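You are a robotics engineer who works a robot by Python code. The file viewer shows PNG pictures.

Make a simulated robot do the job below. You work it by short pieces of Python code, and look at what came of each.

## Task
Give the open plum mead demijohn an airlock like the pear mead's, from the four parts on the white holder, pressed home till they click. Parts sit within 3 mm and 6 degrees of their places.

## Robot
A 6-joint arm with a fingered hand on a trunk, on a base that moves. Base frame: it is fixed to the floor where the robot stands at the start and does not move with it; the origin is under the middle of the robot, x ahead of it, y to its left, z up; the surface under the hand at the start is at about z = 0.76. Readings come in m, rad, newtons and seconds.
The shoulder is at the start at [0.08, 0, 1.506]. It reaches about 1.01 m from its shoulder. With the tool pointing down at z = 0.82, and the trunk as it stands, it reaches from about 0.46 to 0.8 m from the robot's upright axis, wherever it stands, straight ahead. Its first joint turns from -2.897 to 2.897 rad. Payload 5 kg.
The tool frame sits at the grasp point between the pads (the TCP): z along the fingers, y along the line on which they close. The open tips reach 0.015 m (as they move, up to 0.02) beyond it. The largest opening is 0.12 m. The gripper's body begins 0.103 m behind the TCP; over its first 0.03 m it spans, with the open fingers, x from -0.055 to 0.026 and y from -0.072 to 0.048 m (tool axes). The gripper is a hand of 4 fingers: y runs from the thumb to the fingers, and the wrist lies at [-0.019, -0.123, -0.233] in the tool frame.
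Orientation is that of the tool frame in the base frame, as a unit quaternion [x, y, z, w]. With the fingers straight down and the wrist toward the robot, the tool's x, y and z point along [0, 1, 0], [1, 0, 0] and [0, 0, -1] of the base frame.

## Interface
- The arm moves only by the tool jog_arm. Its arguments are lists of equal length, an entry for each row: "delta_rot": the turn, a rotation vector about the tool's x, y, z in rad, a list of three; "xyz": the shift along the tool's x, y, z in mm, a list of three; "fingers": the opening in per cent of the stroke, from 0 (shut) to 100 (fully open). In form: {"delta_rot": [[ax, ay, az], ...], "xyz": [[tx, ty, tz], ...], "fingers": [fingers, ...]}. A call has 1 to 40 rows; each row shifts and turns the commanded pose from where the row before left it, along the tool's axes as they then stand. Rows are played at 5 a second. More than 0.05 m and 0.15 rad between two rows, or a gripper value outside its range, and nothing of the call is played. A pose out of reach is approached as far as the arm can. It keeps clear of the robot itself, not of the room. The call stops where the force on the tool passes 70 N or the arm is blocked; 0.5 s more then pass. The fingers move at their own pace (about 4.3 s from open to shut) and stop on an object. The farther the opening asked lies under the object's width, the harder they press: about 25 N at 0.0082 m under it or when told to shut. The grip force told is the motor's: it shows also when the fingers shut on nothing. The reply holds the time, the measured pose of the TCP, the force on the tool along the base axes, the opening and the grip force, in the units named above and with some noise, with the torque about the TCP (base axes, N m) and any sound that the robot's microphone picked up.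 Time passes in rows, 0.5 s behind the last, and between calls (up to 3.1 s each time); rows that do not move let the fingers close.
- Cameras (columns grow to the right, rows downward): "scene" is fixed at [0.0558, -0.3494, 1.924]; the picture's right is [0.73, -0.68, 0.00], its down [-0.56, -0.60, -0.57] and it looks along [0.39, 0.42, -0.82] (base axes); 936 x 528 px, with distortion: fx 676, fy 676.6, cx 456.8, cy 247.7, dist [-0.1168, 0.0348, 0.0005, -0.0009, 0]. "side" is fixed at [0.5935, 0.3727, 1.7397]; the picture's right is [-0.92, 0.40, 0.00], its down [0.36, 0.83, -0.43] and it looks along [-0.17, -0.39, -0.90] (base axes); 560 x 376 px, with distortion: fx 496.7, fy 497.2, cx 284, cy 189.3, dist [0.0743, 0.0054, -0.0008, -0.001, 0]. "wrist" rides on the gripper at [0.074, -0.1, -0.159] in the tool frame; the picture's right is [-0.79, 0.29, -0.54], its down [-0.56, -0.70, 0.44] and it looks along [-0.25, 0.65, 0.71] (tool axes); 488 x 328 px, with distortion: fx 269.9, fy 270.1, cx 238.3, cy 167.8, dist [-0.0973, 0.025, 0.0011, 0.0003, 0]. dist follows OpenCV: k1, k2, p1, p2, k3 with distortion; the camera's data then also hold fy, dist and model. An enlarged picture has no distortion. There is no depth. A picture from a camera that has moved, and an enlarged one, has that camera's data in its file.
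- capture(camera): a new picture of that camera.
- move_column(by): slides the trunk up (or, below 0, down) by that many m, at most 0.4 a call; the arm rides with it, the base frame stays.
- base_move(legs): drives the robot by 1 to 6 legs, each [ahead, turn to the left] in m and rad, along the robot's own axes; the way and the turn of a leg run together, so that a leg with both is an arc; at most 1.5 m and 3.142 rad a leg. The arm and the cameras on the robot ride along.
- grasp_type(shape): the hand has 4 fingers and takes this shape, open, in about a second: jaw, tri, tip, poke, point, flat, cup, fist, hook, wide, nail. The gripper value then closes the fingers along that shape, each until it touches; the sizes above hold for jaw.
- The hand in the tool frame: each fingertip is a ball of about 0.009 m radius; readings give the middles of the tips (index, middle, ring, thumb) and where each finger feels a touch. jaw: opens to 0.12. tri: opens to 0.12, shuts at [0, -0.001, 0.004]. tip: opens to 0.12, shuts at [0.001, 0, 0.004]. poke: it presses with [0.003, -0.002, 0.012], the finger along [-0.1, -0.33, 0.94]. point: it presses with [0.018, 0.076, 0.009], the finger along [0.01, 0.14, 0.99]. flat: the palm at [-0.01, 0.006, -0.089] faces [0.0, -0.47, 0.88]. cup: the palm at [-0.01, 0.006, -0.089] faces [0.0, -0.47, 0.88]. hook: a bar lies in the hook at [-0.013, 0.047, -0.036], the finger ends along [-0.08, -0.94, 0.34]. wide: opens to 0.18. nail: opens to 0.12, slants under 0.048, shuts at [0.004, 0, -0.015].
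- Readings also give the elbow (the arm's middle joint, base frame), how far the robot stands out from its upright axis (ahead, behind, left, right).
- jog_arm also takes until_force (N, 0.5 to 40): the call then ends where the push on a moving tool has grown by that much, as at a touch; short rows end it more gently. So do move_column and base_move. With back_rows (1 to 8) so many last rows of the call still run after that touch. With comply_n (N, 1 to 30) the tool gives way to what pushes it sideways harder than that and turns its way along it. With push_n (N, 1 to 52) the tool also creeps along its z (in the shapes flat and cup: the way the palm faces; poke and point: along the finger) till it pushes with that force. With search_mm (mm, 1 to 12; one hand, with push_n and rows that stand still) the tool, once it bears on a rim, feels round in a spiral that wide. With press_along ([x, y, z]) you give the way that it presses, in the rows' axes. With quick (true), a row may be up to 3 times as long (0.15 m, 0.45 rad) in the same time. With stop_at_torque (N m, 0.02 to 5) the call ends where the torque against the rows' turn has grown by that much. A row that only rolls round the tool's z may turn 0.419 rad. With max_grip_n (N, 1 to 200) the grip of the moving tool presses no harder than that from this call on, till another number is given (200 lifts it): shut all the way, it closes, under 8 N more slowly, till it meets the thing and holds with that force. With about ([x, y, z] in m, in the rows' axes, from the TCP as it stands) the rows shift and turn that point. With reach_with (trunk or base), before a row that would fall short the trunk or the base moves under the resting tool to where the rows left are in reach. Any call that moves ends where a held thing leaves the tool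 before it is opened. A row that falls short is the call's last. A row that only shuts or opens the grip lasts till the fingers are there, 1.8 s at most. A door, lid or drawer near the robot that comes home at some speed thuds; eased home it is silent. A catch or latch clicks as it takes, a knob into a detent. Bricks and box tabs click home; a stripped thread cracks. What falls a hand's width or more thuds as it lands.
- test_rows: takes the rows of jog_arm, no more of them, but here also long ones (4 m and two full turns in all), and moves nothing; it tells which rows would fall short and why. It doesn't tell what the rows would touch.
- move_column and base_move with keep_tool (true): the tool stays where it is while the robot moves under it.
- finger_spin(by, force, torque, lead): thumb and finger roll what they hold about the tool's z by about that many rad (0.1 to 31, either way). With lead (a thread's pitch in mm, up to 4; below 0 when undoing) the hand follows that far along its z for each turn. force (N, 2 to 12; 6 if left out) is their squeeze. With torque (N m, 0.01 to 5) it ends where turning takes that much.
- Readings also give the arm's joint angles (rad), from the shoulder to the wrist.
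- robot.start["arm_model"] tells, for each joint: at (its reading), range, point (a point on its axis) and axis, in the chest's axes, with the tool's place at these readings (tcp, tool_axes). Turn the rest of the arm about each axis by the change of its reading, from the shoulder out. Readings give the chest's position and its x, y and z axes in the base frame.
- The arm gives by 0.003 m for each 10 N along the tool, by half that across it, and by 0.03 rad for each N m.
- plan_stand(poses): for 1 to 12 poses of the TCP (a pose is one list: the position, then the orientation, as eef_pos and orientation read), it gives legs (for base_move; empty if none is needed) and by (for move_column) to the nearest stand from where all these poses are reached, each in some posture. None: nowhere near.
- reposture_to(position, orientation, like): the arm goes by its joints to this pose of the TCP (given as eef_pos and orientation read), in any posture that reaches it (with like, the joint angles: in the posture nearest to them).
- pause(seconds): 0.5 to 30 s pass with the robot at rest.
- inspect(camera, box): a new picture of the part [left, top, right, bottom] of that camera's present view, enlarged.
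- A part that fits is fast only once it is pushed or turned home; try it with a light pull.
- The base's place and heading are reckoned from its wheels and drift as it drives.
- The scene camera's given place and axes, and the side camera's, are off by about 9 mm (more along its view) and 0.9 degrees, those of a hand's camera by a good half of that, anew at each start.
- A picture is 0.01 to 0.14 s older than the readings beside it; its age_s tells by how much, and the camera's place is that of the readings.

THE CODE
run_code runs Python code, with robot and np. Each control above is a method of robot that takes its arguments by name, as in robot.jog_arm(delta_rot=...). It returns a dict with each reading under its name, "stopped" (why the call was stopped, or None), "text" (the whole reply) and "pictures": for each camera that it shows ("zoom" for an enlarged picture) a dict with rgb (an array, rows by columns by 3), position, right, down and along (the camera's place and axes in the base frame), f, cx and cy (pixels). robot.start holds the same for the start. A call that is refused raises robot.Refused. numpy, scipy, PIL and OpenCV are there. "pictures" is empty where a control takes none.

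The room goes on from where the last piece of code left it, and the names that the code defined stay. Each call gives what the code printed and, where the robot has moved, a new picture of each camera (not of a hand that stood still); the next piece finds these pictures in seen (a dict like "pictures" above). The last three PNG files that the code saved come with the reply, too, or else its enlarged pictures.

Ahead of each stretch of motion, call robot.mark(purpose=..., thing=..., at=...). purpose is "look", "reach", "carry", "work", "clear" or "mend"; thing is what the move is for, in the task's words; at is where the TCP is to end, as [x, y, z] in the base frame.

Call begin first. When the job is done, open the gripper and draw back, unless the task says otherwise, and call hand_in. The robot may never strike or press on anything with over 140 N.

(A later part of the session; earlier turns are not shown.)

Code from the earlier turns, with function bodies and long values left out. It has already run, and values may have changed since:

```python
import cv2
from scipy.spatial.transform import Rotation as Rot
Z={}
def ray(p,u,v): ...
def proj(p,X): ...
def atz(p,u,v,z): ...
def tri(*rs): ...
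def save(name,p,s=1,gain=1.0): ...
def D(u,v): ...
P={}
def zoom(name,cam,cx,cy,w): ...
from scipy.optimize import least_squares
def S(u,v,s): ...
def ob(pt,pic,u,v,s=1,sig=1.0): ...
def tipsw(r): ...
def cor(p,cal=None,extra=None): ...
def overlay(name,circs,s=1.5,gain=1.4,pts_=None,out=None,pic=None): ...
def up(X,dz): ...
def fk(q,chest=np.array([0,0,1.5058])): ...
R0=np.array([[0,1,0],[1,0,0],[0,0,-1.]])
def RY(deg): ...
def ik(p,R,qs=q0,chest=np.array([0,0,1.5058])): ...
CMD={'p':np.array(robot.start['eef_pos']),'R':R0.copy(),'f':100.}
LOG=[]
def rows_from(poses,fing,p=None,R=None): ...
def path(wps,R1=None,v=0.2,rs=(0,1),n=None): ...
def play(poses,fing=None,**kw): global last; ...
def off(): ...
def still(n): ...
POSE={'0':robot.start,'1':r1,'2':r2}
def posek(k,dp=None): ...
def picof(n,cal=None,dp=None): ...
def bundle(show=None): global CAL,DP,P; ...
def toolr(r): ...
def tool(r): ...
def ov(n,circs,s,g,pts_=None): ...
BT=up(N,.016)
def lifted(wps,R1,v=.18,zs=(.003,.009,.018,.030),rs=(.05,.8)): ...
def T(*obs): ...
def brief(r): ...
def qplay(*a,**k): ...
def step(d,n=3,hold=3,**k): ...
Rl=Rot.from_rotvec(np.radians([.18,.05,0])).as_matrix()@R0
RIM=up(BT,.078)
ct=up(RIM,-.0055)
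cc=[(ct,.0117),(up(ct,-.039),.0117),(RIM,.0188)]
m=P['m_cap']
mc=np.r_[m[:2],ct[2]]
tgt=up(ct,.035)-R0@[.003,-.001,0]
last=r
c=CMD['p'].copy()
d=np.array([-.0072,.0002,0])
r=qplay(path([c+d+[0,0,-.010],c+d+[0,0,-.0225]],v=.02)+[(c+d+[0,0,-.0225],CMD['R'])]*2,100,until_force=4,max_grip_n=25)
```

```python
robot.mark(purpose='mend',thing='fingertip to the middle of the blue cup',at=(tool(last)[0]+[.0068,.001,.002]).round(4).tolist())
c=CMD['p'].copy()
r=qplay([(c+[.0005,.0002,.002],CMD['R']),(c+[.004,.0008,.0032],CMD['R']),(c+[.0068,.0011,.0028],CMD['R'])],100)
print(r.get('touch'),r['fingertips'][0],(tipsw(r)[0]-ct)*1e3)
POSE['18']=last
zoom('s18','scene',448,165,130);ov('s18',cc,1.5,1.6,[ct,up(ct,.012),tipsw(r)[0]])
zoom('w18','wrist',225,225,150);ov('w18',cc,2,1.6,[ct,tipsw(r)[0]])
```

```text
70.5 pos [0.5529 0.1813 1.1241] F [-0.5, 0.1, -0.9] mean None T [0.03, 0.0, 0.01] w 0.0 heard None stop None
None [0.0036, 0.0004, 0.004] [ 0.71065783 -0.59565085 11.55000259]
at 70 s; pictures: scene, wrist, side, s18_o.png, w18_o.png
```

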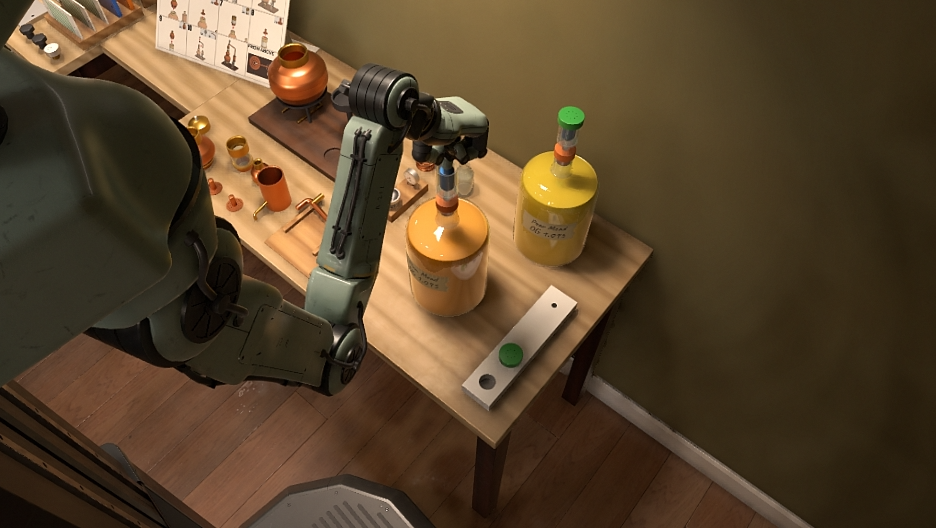

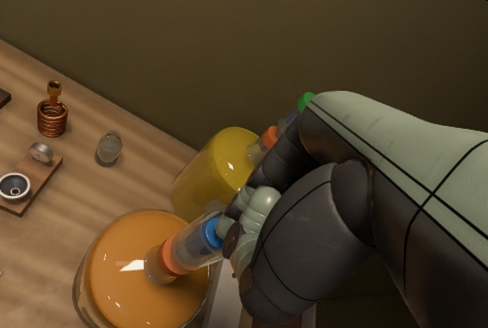

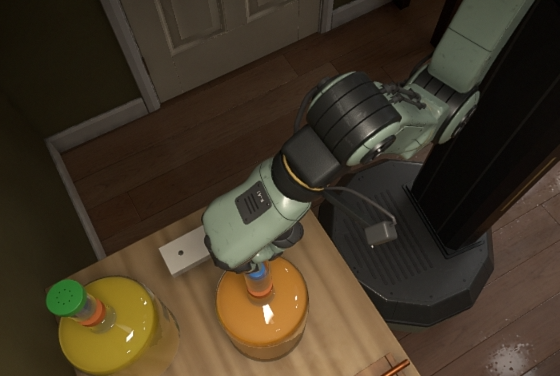

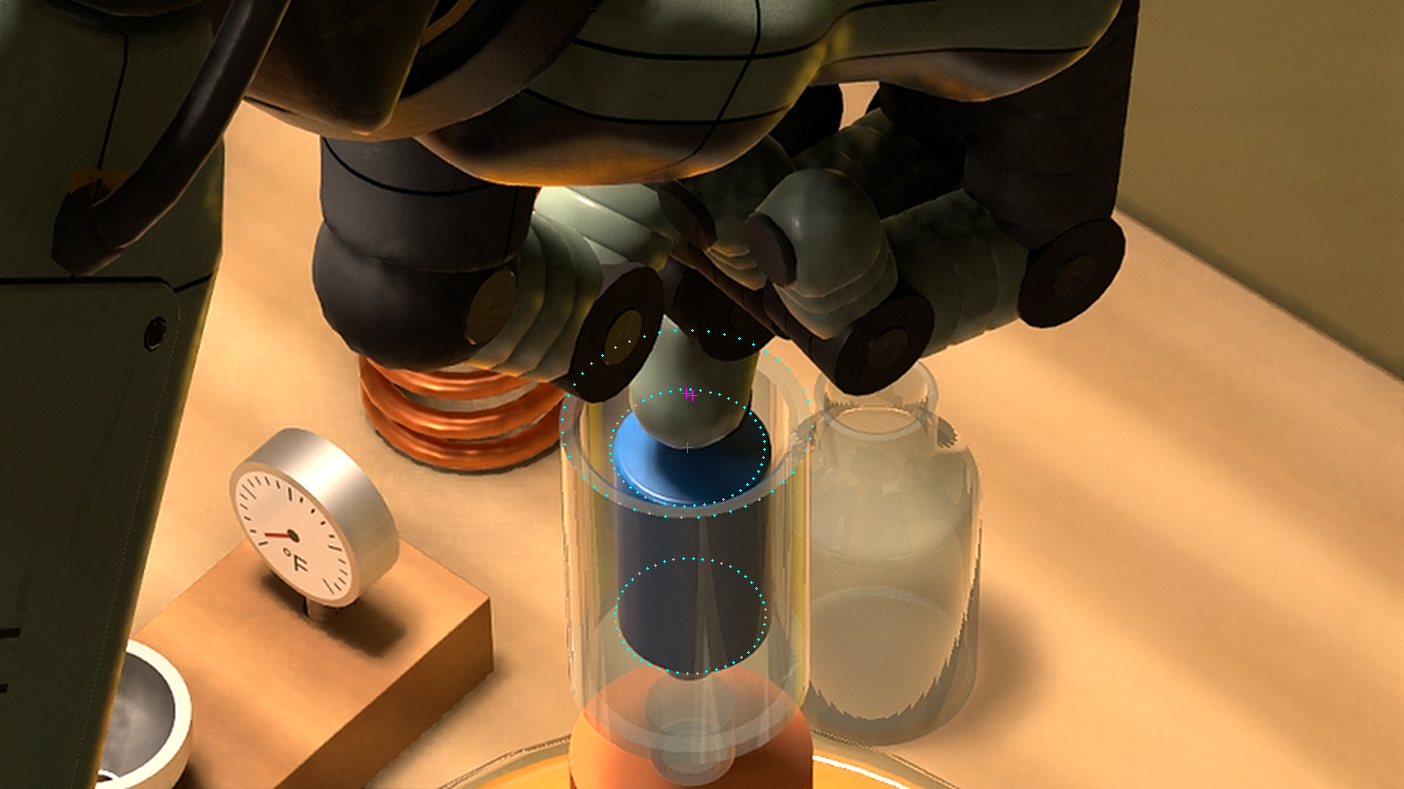

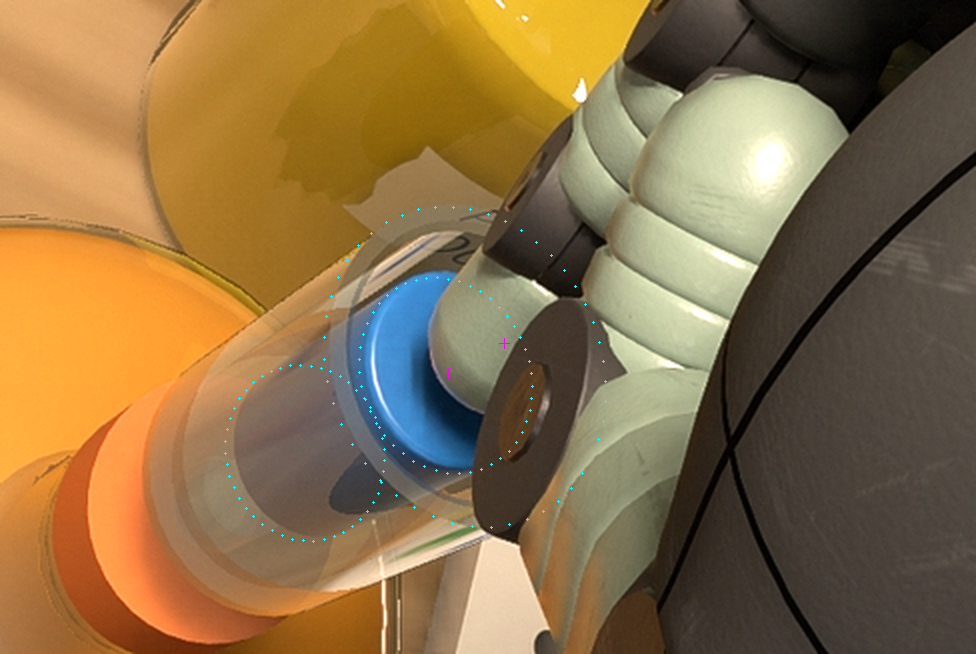

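```python
robot.mark(purpose='work',thing='press the blue cup home on its tube',at=up(tool(last)[0],-.004).round(4).tolist())
c_before=CMD['p'].copy()
r=step([-.3,.2,-7.5],4,3)
print(r.get('touch'),r['fingertips'][0],(tipsw(r)[0]-ct)*1e3)
POSE['19']=last
zoom('s19','scene',448,165,130);ov('s19',cc,1.5,1.6,[ct,up(ct,.008),tipsw(r)[0]])
zoom('w19','wrist',225,225,150);ov('w19',cc,2,1.6,[ct,tipsw(r)[0]])
```

```text
72.1 pos [0.5535 0.1822 1.121 ] F [1.7, 1.5, 7.9] mean [1.58, 0.64, 7.85] T [0.08, -0.04, -0.01] w 0.0 heard None stop None
[[0.0069, 0.0042, 0.0143], None, None, None] [0.004, 0.0005, 0.003] [1.45318359 0.76867395 9.42756314]
at 72 s; pictures: scene, wrist, side, s19_o.png, w19_o.png
```

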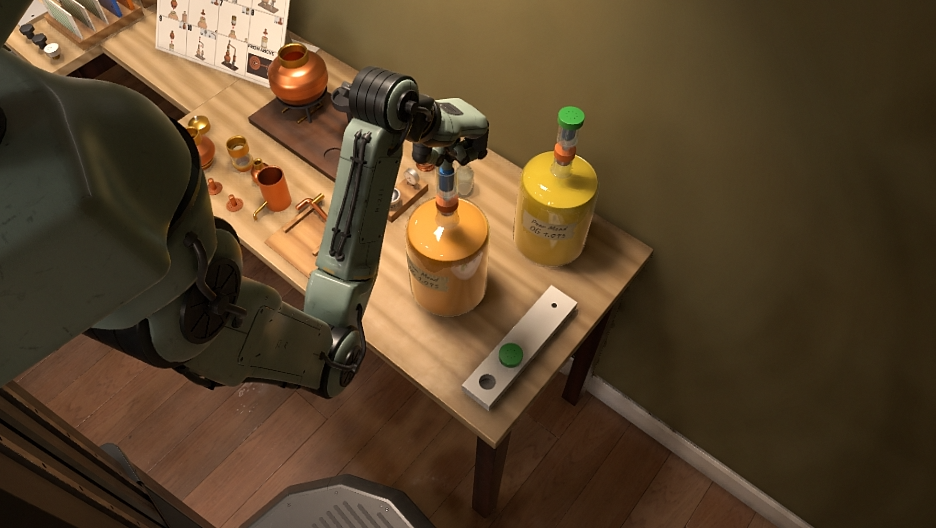

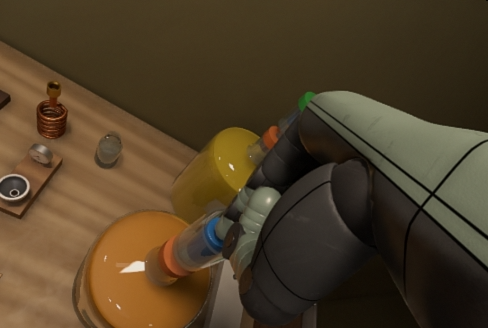

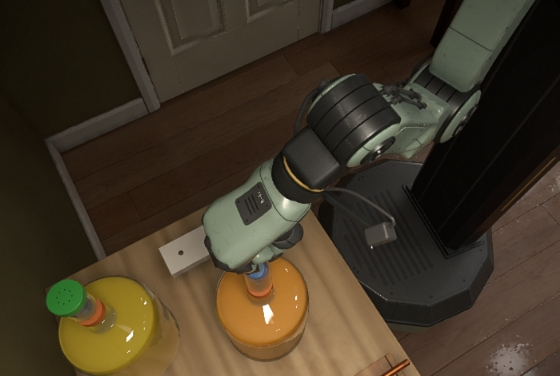

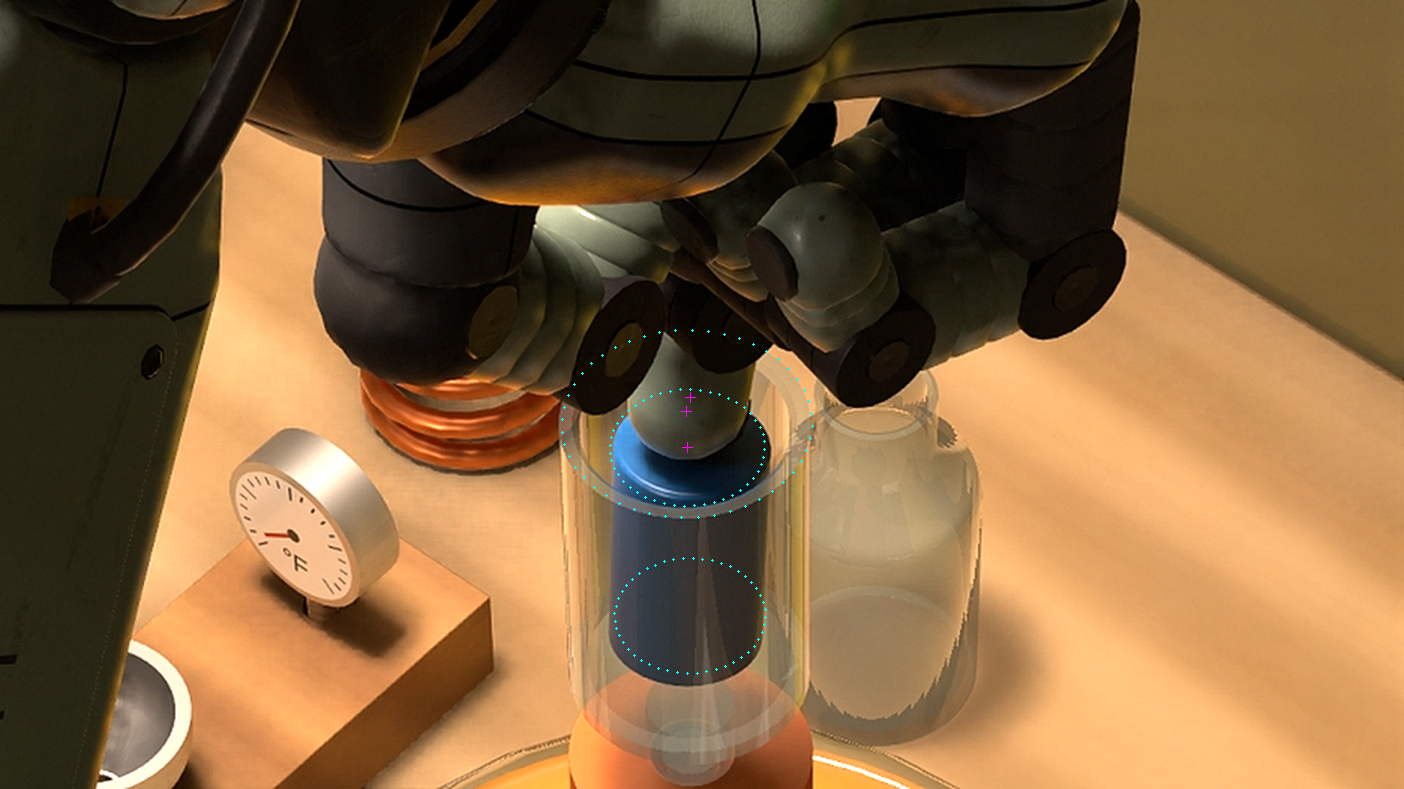

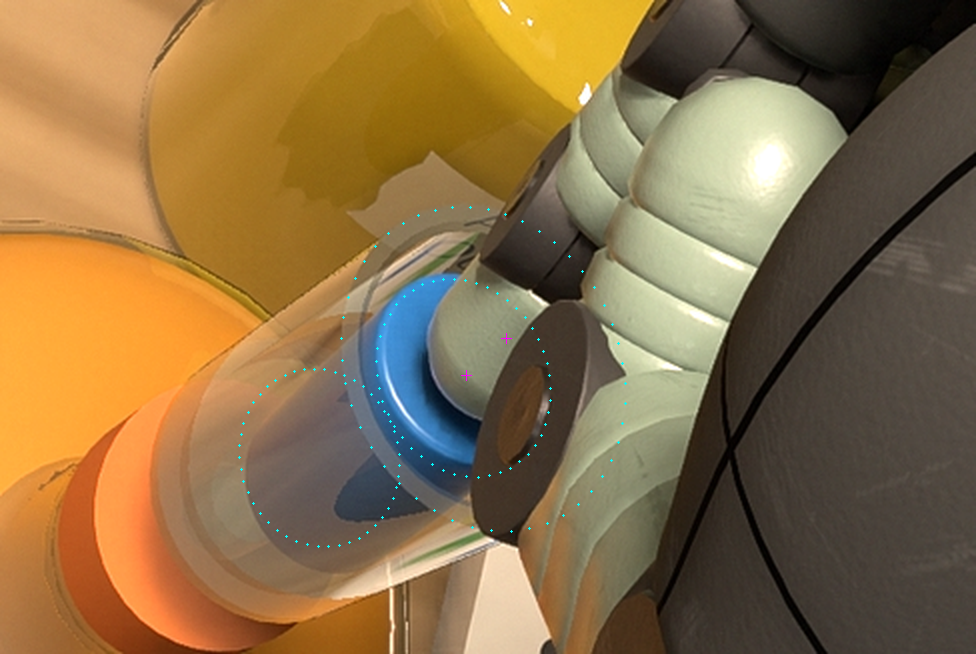

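```python
robot.mark(purpose='mend',thing='press the blue cup at its middle',at=(tool(last)[0]+[-.0043,-.0031,0]).round(4).tolist())
c=CMD['p'].copy(); Rr=CMD['R']
ds=[[0,0,3],[0,0,6.5],[-1.5,-1,8.5],[-3.8,-2.8,8.5],[-4.3,-3.1,7],[-4.3,-3.1,5],[-4.3,-3.1,3],[-4.3,-3.1,1],[-4.3,-3.1,1],[-4.3,-3.1,1]]
r=qplay([(c+np.array(d)*1e-3,Rr) for d in ds],100)
print(r.get('touch'),r['fingertips'][0],(tipsw(r)[0]-ct)*1e3)
POSE['20']=last
zoom('s20','scene',448,165,130);ov('s20',cc,1.5,1.6,[ct,up(ct,.008),tipsw(r)[0]])
zoom('w20','wrist',225,225,150);ov('w20',cc,2,1.6,[ct,tipsw(r)[0]])
```

```text
74.2 pos [0.5492 0.1788 1.1215] F [2.0, -0.6, 7.5] mean [1.2, 0.3, 7.78] T [0.02, -0.04, -0.02] w 0.0 heard None stop None
[[0.0074, 0.0038, 0.0145], None, None, None] [0.004, 0.0005, 0.003] [-2.8322247  -2.65162868  9.9053599 ]
at 74 s; pictures: scene, wrist, side, s20_o.png, w20_o.png
```

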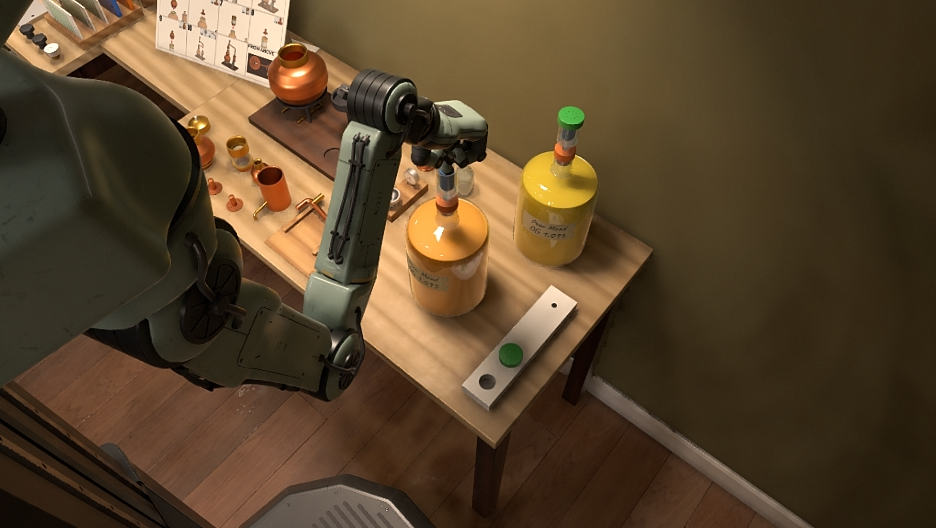

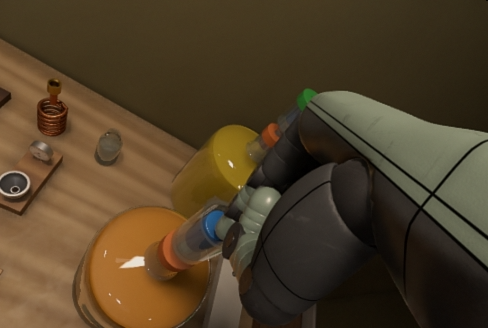

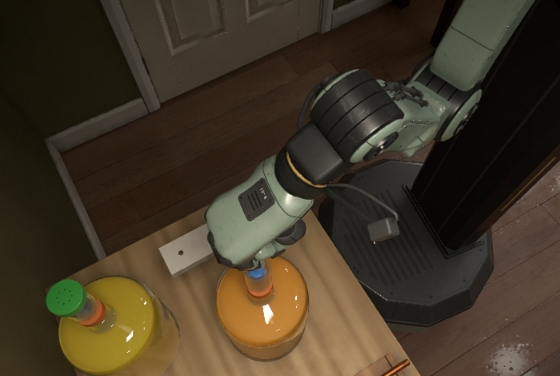

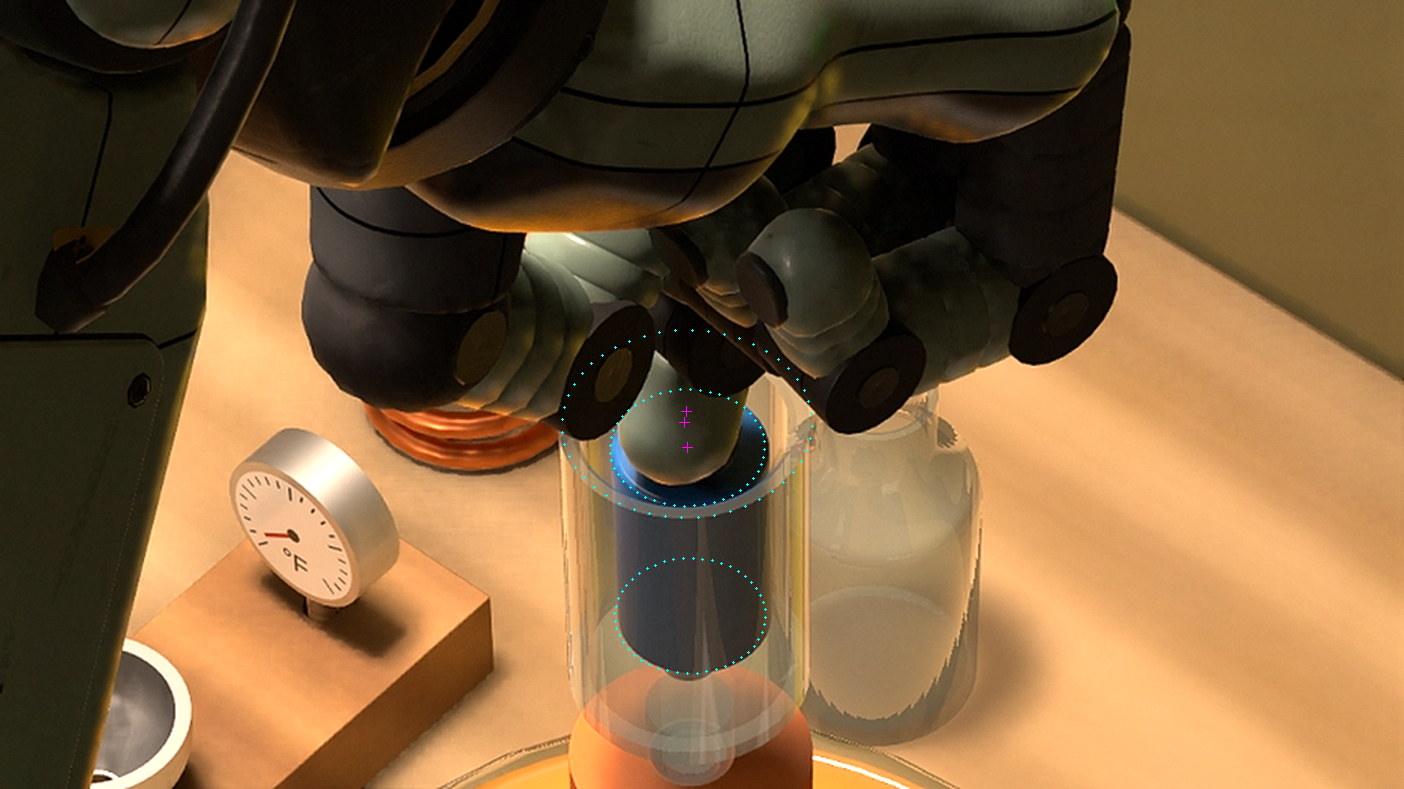

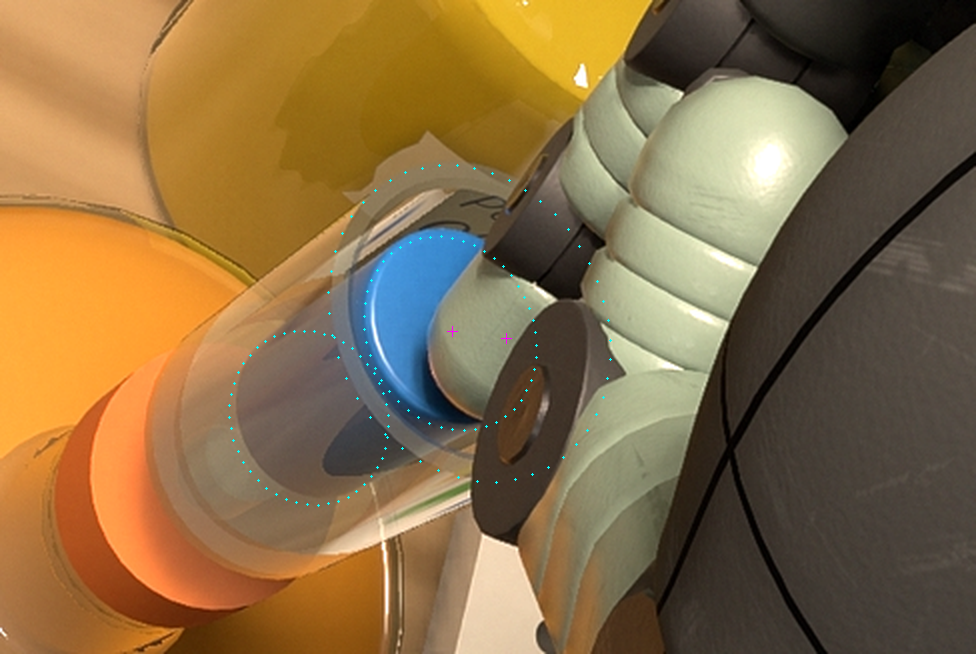

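```python
robot.mark(purpose='work',thing='press the blue cup home on its tube',at=up(tool(last)[0],-.001).round(4).tolist())
r=step([.7,.15,-5.5],4,3)
print(r.get('touch'),r['fingertips'][0],(tipsw(r)[0]-ct)*1e3)
POSE['21']=last
zoom('s21','scene',448,175,150);ov('s21',cc+[(BT,.0195)],1.5,1.6,[ct])
```

```text
75.8 pos [0.5493 0.1787 1.1203] F [0.2, -0.7, 16.5] mean [1.0, -0.67, 15.44] T [0.13, -0.07, 0.0] w 0.0 heard None stop None
[[0.0067, 0.0028, 0.0146], None, None, None] [0.0035, -0.0013, 0.0026] [-4.47337925 -3.29758423  9.0901823 ]
at 76 s; pictures: scene, wrist, side, s21_o.png
```

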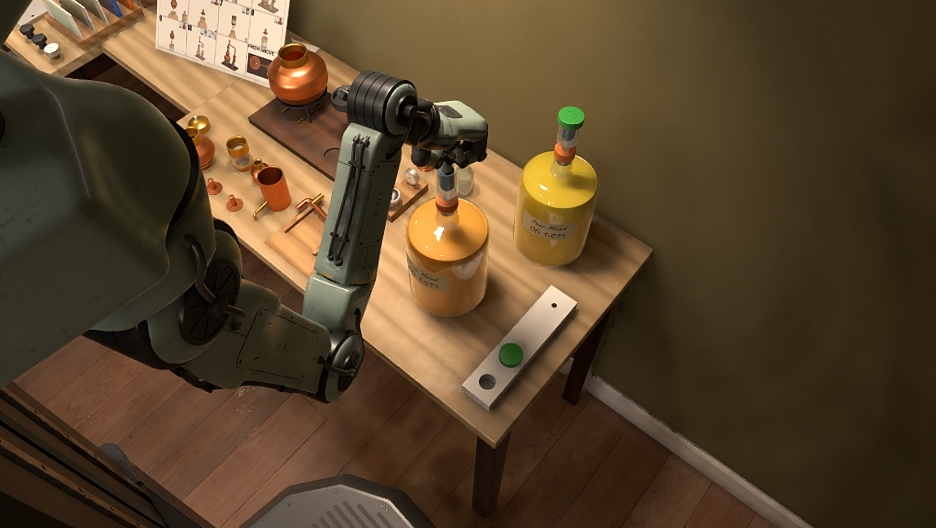

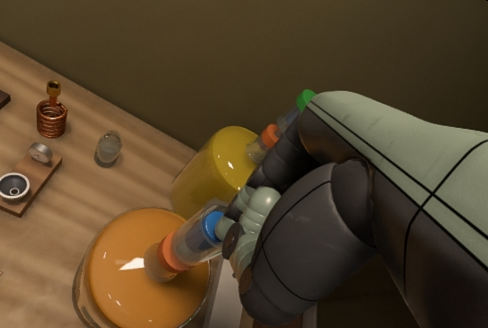

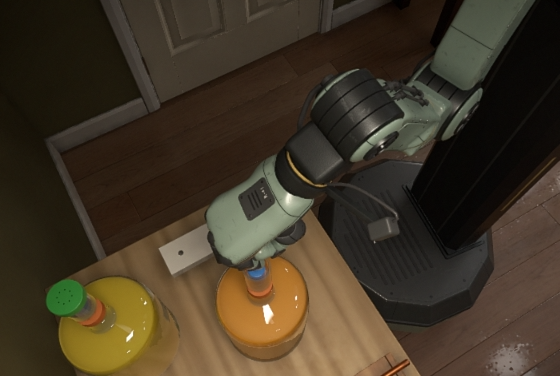

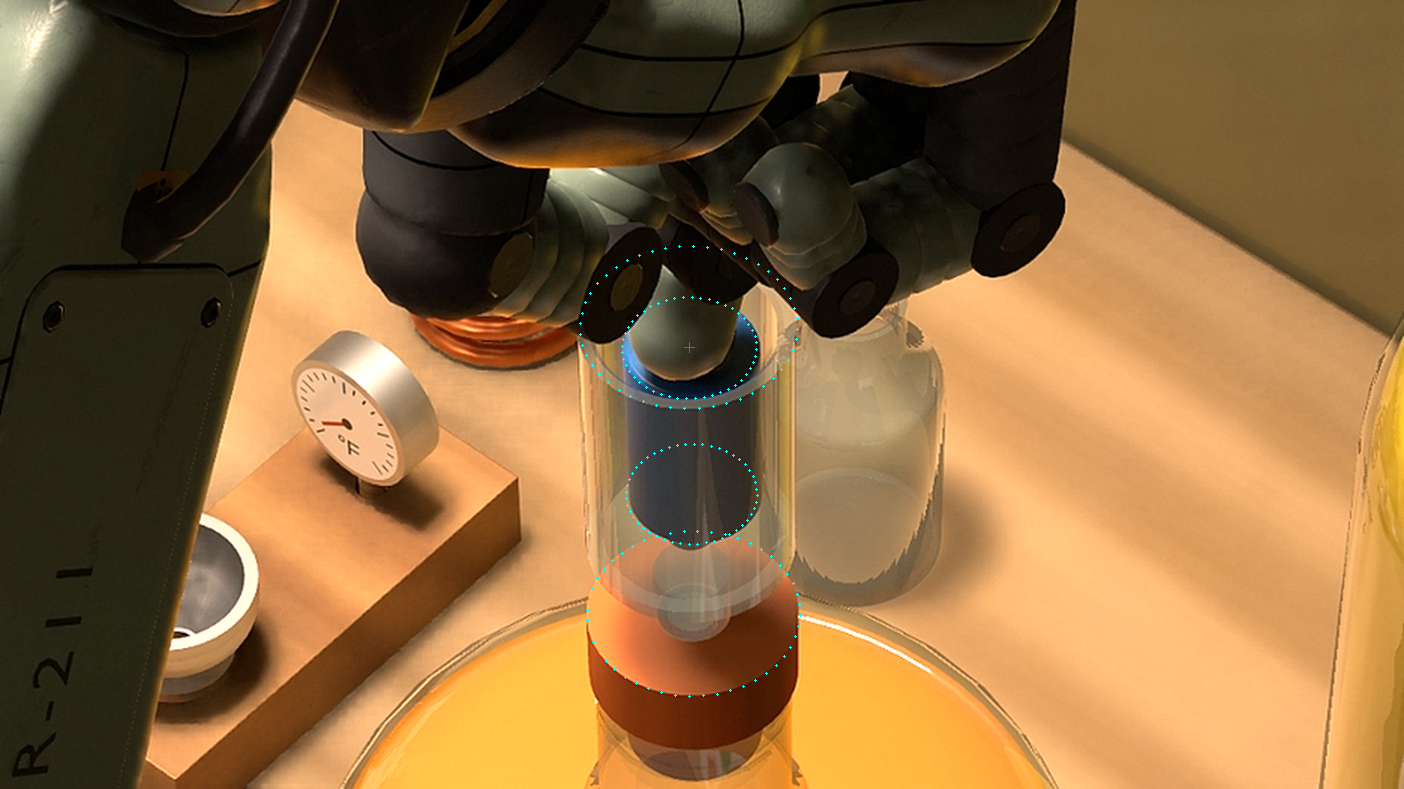

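```python
robot.mark(purpose='clear',thing='blue cup',at=up(tool(last)[0],.028).round(4).tolist())
c=CMD['p'].copy()
ds=[[-.3,0,3],[-.5,-.1,6],[-.5,0,9],[-.3,0,13],[0,0,22],[0,-1,33],[0,-3,39]]
r=qplay([(c+np.array(d)*1e-3,Rr) for d in ds],100)
Cp=P['cap_top']; hz=P['h_nl'][2]
tgt=np.r_[Cp[:2],hz+.0155]-R0@[0,.0008,0]
robot.mark(purpose='reach',thing='green cap on the white holder',at=tgt.round(4).tolist())
r=robot.grasp_type(shape='tri'); last=r; LOG.append(r); brief(r)
CMD['p']=tool(last)[0]; c=CMD['p'].copy()
hv=up(tgt,.006)
pp=path([c+[-.004,-.06,.006],[.528,.02,1.07],up(tgt,.10),hv],Rl,v=.18)
pp=pp[:-1]+[(up(hv,.002),Rl),(hv,Rl)]
fg=np.maximum(50,np.linspace(95,20,len(pp)))
print(np.array([a for a,_ in pp]).round(3))
t=robot.test_rows(**rows_from(pp,fg))['text'];print(t)
if t.startswith('every'): r=play(pp,fg,max_grip_n=16)
POSE['22']=last; a,R=tool(last); print(R.T@(Cp-a),tgt-a)
zoom('w22','wrist',228,225,170);ov('w22',[(Cp,.022)],2,2,[Cp]+list(tipsw(last)))
zoom('d22','side',259,277,70);ov('d22',cc,2,1.3,[ct])
zoom('s22','scene',448,182,130);ov('s22',cc,1.5,1.3,[ct])
```

```text
77.5 pos [0.5487 0.1778 1.1508] F [0.6, 0.0, 0.1] mean None T [-0.01, 0.01, 0.03] w 0.0 heard None stop None
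78.4 pos [0.5487 0.1775 1.1504] F [0.1, -0.6, 0.0] mean None T [0.01, 0.01, 0.0] w 0.1117 heard None stop None
[[ 0.548  0.172  1.152]
 [ 0.548  0.154  1.155]
 [ 0.545  0.124  1.156]
 [ 0.541  0.09   1.148]
 [ 0.537  0.062  1.127]
 [ 0.532  0.038  1.1  ]
 [ 0.528  0.02   1.07 ]
 [ 0.525  0.006  1.037]
 [ 0.522 -0.005  1.003]
 [ 0.52  -0.014  0.968]
 [ 0.519 -0.019  0.932]
 [ 0.518 -0.021  0.896]
 [ 0.518 -0.021  0.86 ]
 [ 0.518 -0.021  0.83 ]
 [ 0.518 -0.021  0.812]
 [ 0.518 -0.021  0.808]
 [ 0.518 -0.021  0.806]]
every row is in reach
fingertips at the last pose, as now bent (base frame): [[0.583, -0.012, 0.802], [0.585, -0.034, 0.803], [0.511, -0.057, 0.874], [0.453, -0.023, 0.805]]
time_s: 82.3
eef_pos: [0.5189, -0.0251, 0.8079]
orientation: [0.706, 0.709, -0.001, -0.001]
ft_force: [0.6, -0.1, 0.4]
ft_torque: [-0.07, 0.0, -0.01]
width: 0.0594
finger_force: 0.1
shape: tri
fingertips: [[0.0114, 0.0393, 0.0043], [-0.0114, 0.039, 0.0054], [-0.0331, -0.0084, -0.0646], [0.0, -0.0398, 0.0035]]
joint angles: [0.141, -0.14, 0.0, 1.658, 0.112, -0.883, -0.185]
elbow: [0.061, 0.0012, 1.099]
joints allow a turn about the tool's z of: [2.967, -2.967]
trunk travel left (down, up): [-0.785, 0.055]
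robot x, y, heading: [-0.0031, -0.0007, -0.001]
stands out: [0.599, 0.296, 0.338, 0.338]
chest position: [-0.0002, -0.0003, 1.5061]
chest axes: [[1.0, 0.0, -0.0001], [0.0, 1.0, 0.0], [0.0001, 0.0, 1.0]]
stopped: None | meas-cmd mm [-0.  -4.   1.3] rot deg [-0.13  0.11  0.17]
[0.00395233 0.0008786  0.00820338] [ 4.38997954e-05  3.96144267e-03 -7.27956320e-03]
at 82 s; pictures: scene, wrist, side, w22_o.png, d22_o.png, s22_o.png
```

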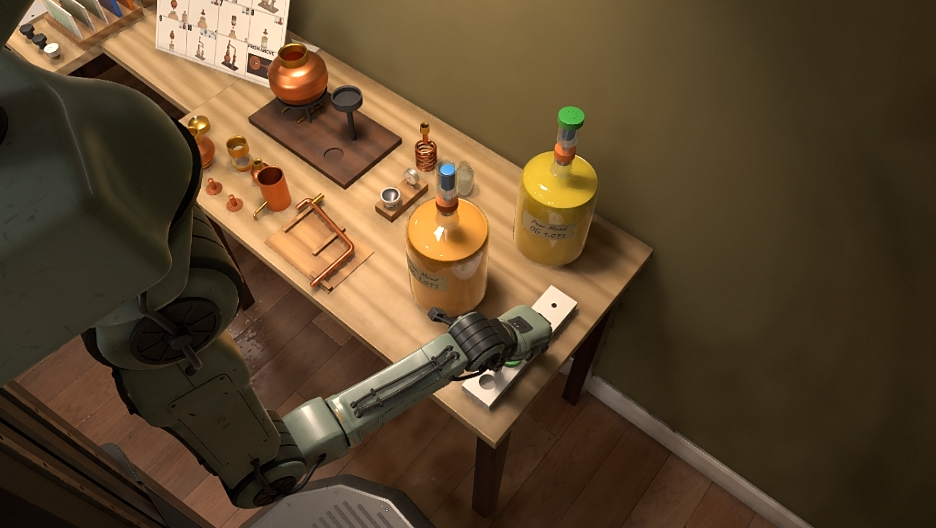

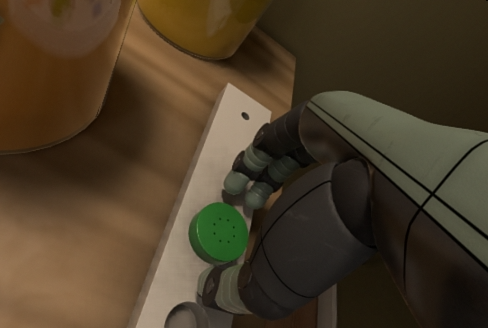

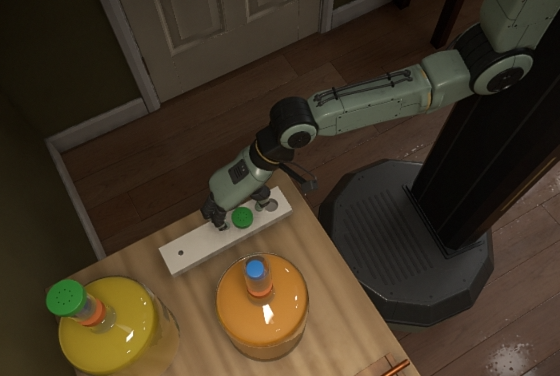

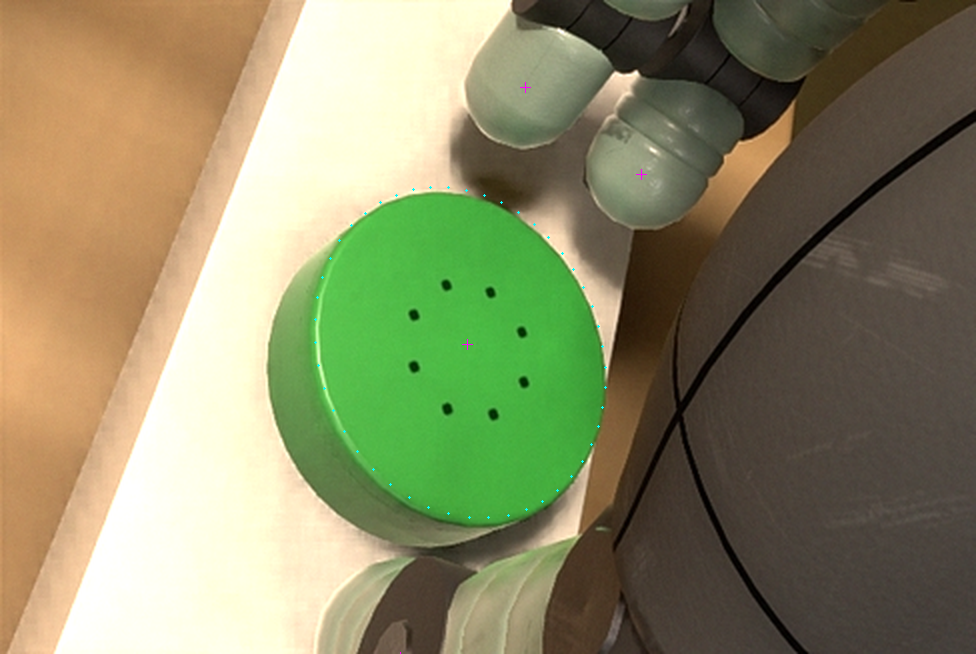

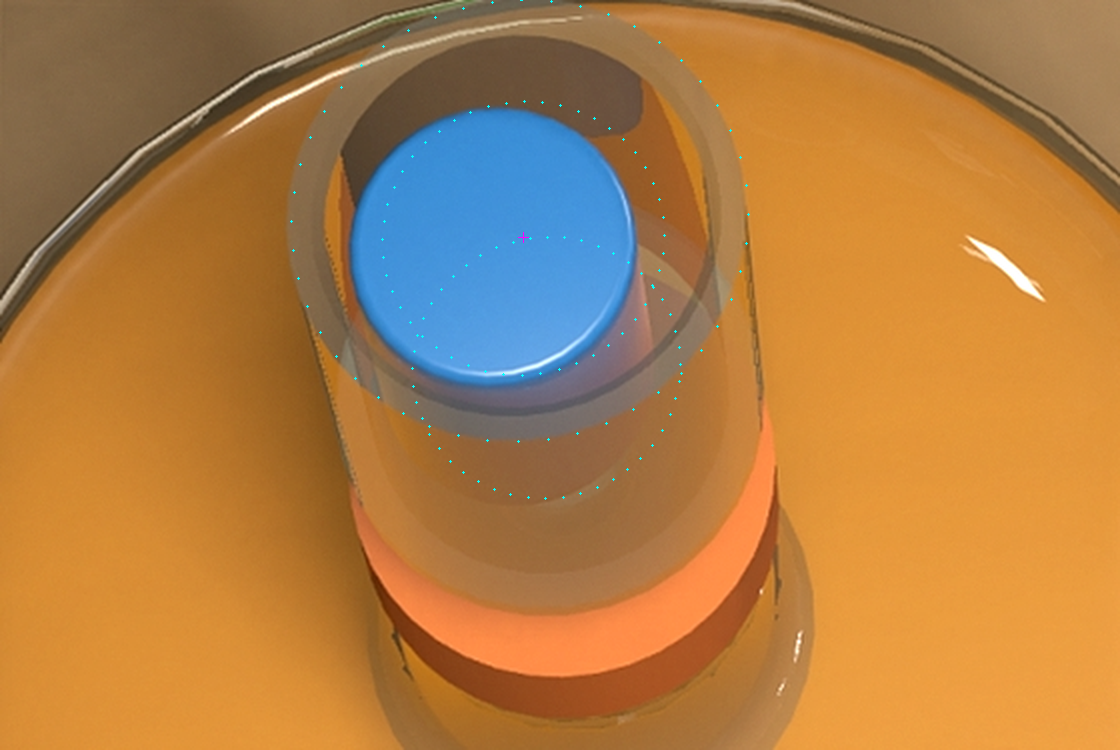

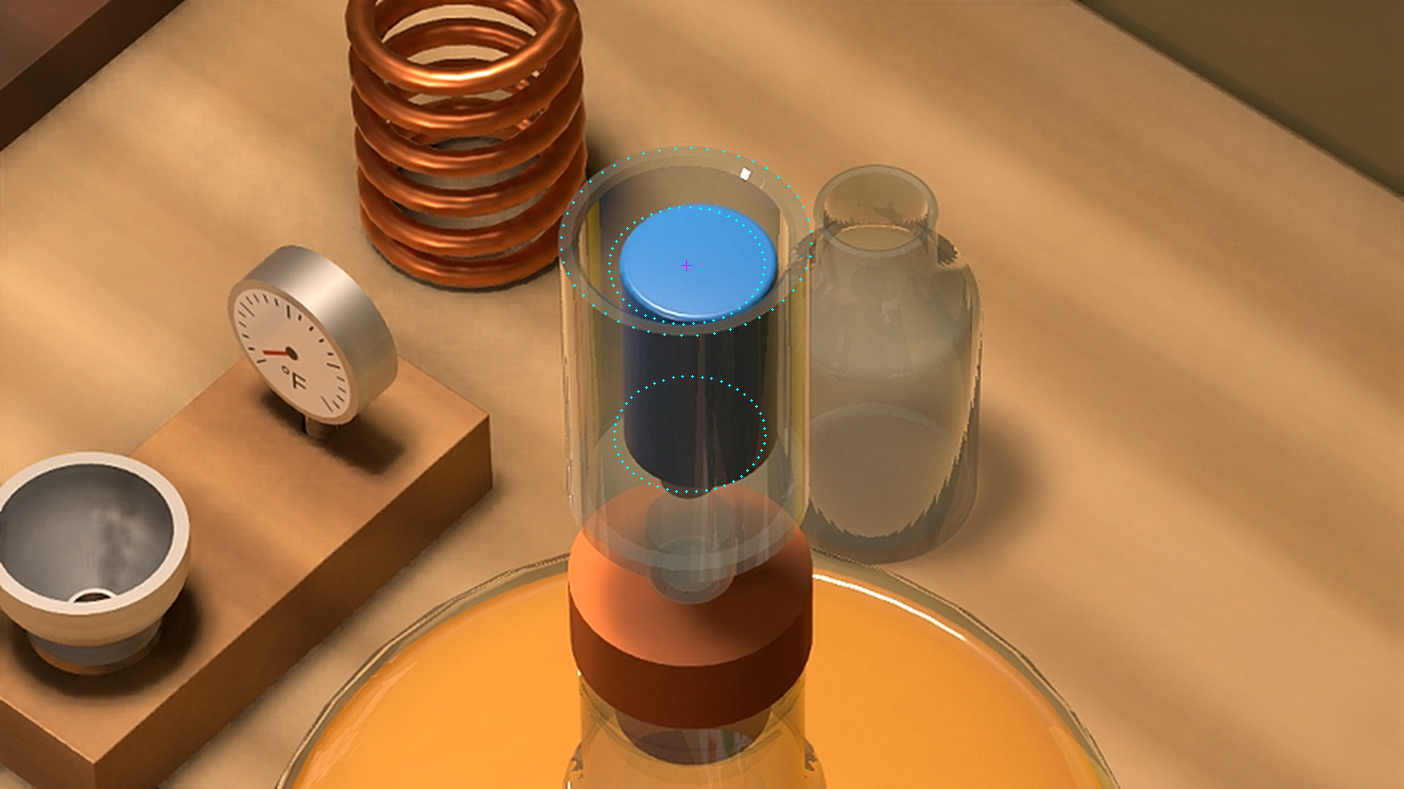

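```python
def cupfit(name='dc',show=False):
    p=zoom(name,'side',259,277,70); a=p['rgb'].astype(float)
    m=((a[...,2]-a[...,0])>70).astype(np.uint8)
    big=cv2.resize(a[...,2]-a[...,0],None,fx=4,fy=4,interpolation=cv2.INTER_CUBIC)
    cn=max(cv2.findContours((big>65).astype(np.uint8),cv2.RETR_EXTERNAL,cv2.CHAIN_APPROX_NONE)[0],key=len)[:,0,:]
    uv=(cn[::6]+.5)/4-.5; pc=picof(name)
    X=np.array([atz(pc,u,v,ct[2]-.0005) for u,v in uv])[:,:2]*1e3-AXIS*1e3
    s=least_squares(lambda x:np.linalg.norm(X-x[:2],axis=1)-11.75,[0,0],loss='cauchy',f_scale=.15)
    return s.x.round(2),round(float(np.mean(np.abs(s.fun)<.25)),2)
pin,e=T(('s11',685,280,1.5),('d11',522,246,2)); AXIS=pin[:2]; print(pin,e,BT)
print(cupfit())
r=robot.pause(seconds=1.0); print(r.get('heard'))
print(cupfit())
```

```text
[0.55246821 0.18540299 1.1054544 ] [np.float64(0.00031176572207184663), np.float64(0.0003117657220716183)] [0.55252513 0.1854877  1.03608261]
(array([ 2.67, -0.34]), 1.0)
None
(array([ 2.66, -0.34]), 1.0)
at 83 s; pictures: scene, wrist, side, 160_zoom.png, 162_zoom.png
```

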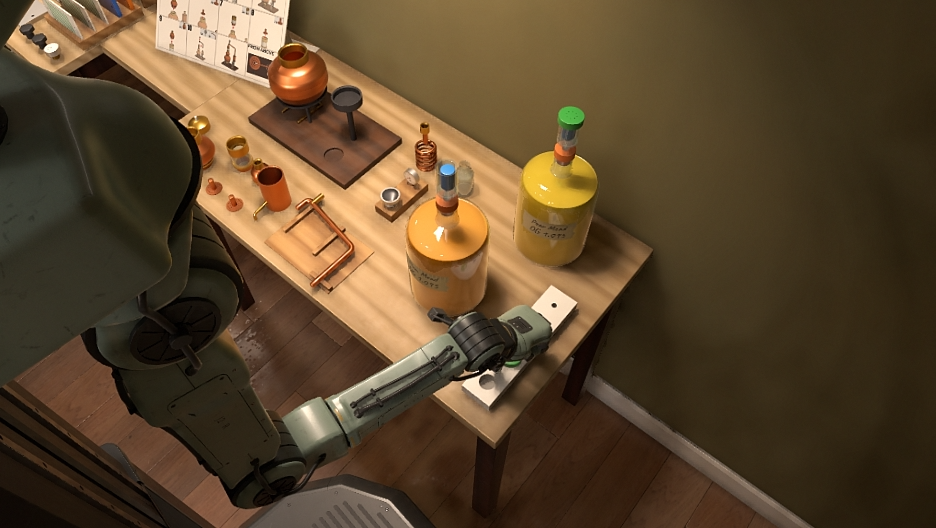

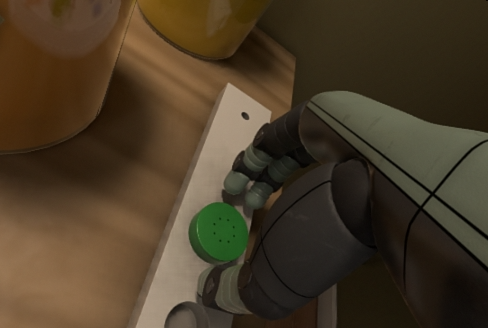

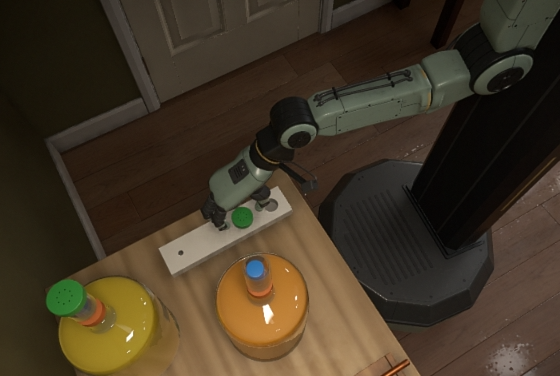

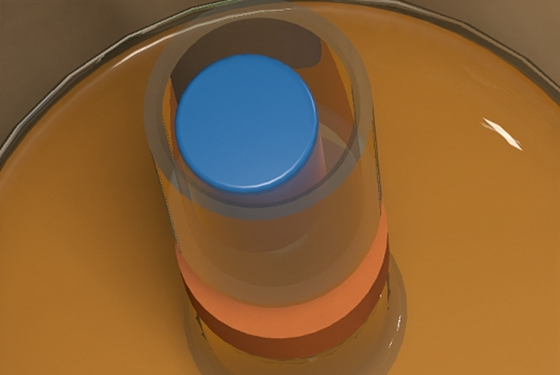

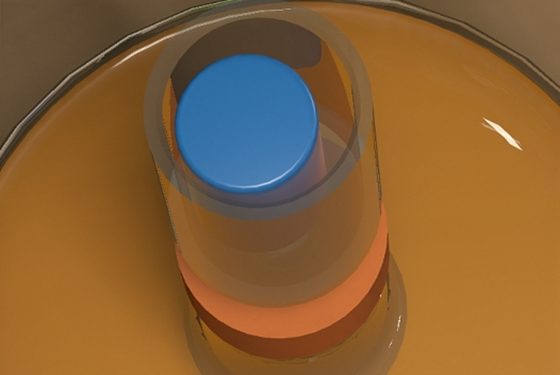

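```python
Rl=Rot.from_rotvec(np.radians([.0,.0,.15])).as_matrix()@R0; CMD['R']=Rl
CMD['p']=tool(last)[0]; c=CMD['p'].copy()
tgt=np.array([.550,.1775,1.146])
robot.mark(purpose='mend',thing='centre the blue cup on its tube',at=[.5475,.178,1.123])
pp=path([up(c,.05),[.527,.02,1.06],[.541,.115,1.152],tgt],Rl,v=.2)
print(np.array([a for a,_ in pp]).round(3))
t=robot.test_rows(**rows_from(pp,50))['text'];print(t)
if t.startswith('every'):
    r=qplay(pp,50)
    r=robot.grasp_type(shape='poke'); last=r; LOG.append(r); brief(r); print(r['fingertips'][0])
    CMD['f']=100; a=tool(last)[0]
    d=(np.array([.550,.178,1.127])-a)
    r=qplay(path([CMD['p']+d],n=4),100,max_grip_n=25)
    print(r.get('touch'),r['fingertips'][0],(tipsw(r)[0]-ct)*1e3,cupfit())
    POSE['23']=last
    zoom('s23','scene',448,165,130);ov('s23',cc,1.5,1.6,[ct,tipsw(r)[0]]); save('dc',Z['dc'],2,1.4)
```

```text
[[ 0.518 -0.025  0.814]
 [ 0.518 -0.025  0.833]
 [ 0.518 -0.025  0.865]
 [ 0.519 -0.022  0.904]
 [ 0.52  -0.016  0.942]
 [ 0.522 -0.008  0.979]
 [ 0.524  0.003  1.016]
 [ 0.526  0.016  1.052]
 [ 0.529  0.034  1.086]
 [ 0.533  0.057  1.116]
 [ 0.537  0.085  1.142]
 [ 0.542  0.121  1.152]
 [ 0.546  0.153  1.151]
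 [ 0.549  0.171  1.147]
 [ 0.55   0.178  1.146]]
every row is in reach
fingertips at the last pose, as now bent (base frame): [[0.59, 0.191, 1.141], [0.59, 0.169, 1.141], [0.543, 0.147, 1.211], [0.511, 0.179, 1.142]]
86.7 pos [0.5515 0.1786 1.1434] F [1.6, 0.2, 0.0] mean None T [-0.02, -0.01, -0.03] w 0.0595 heard None stop None
88.3 pos [0.551  0.1785 1.1439] F [0.4, 0.2, -0.3] mean None T [-0.04, 0.0, 0.04] w 0.0 heard None stop None
[0.0021, 0.0049, 0.0047]
89.6 pos [0.5495 0.1775 1.1286] F [0.1, 0.7, -0.2] mean None T [0.02, -0.01, 0.01] w 0.0 heard None stop None
None [0.0037, 0.0009, 0.0047] [-2.16245516 -4.24895138 15.27440342] (array([ 2.66, -0.24]), 0.64)
at 90 s; pictures: scene, wrist, side, s23_o.png, dc.png
```

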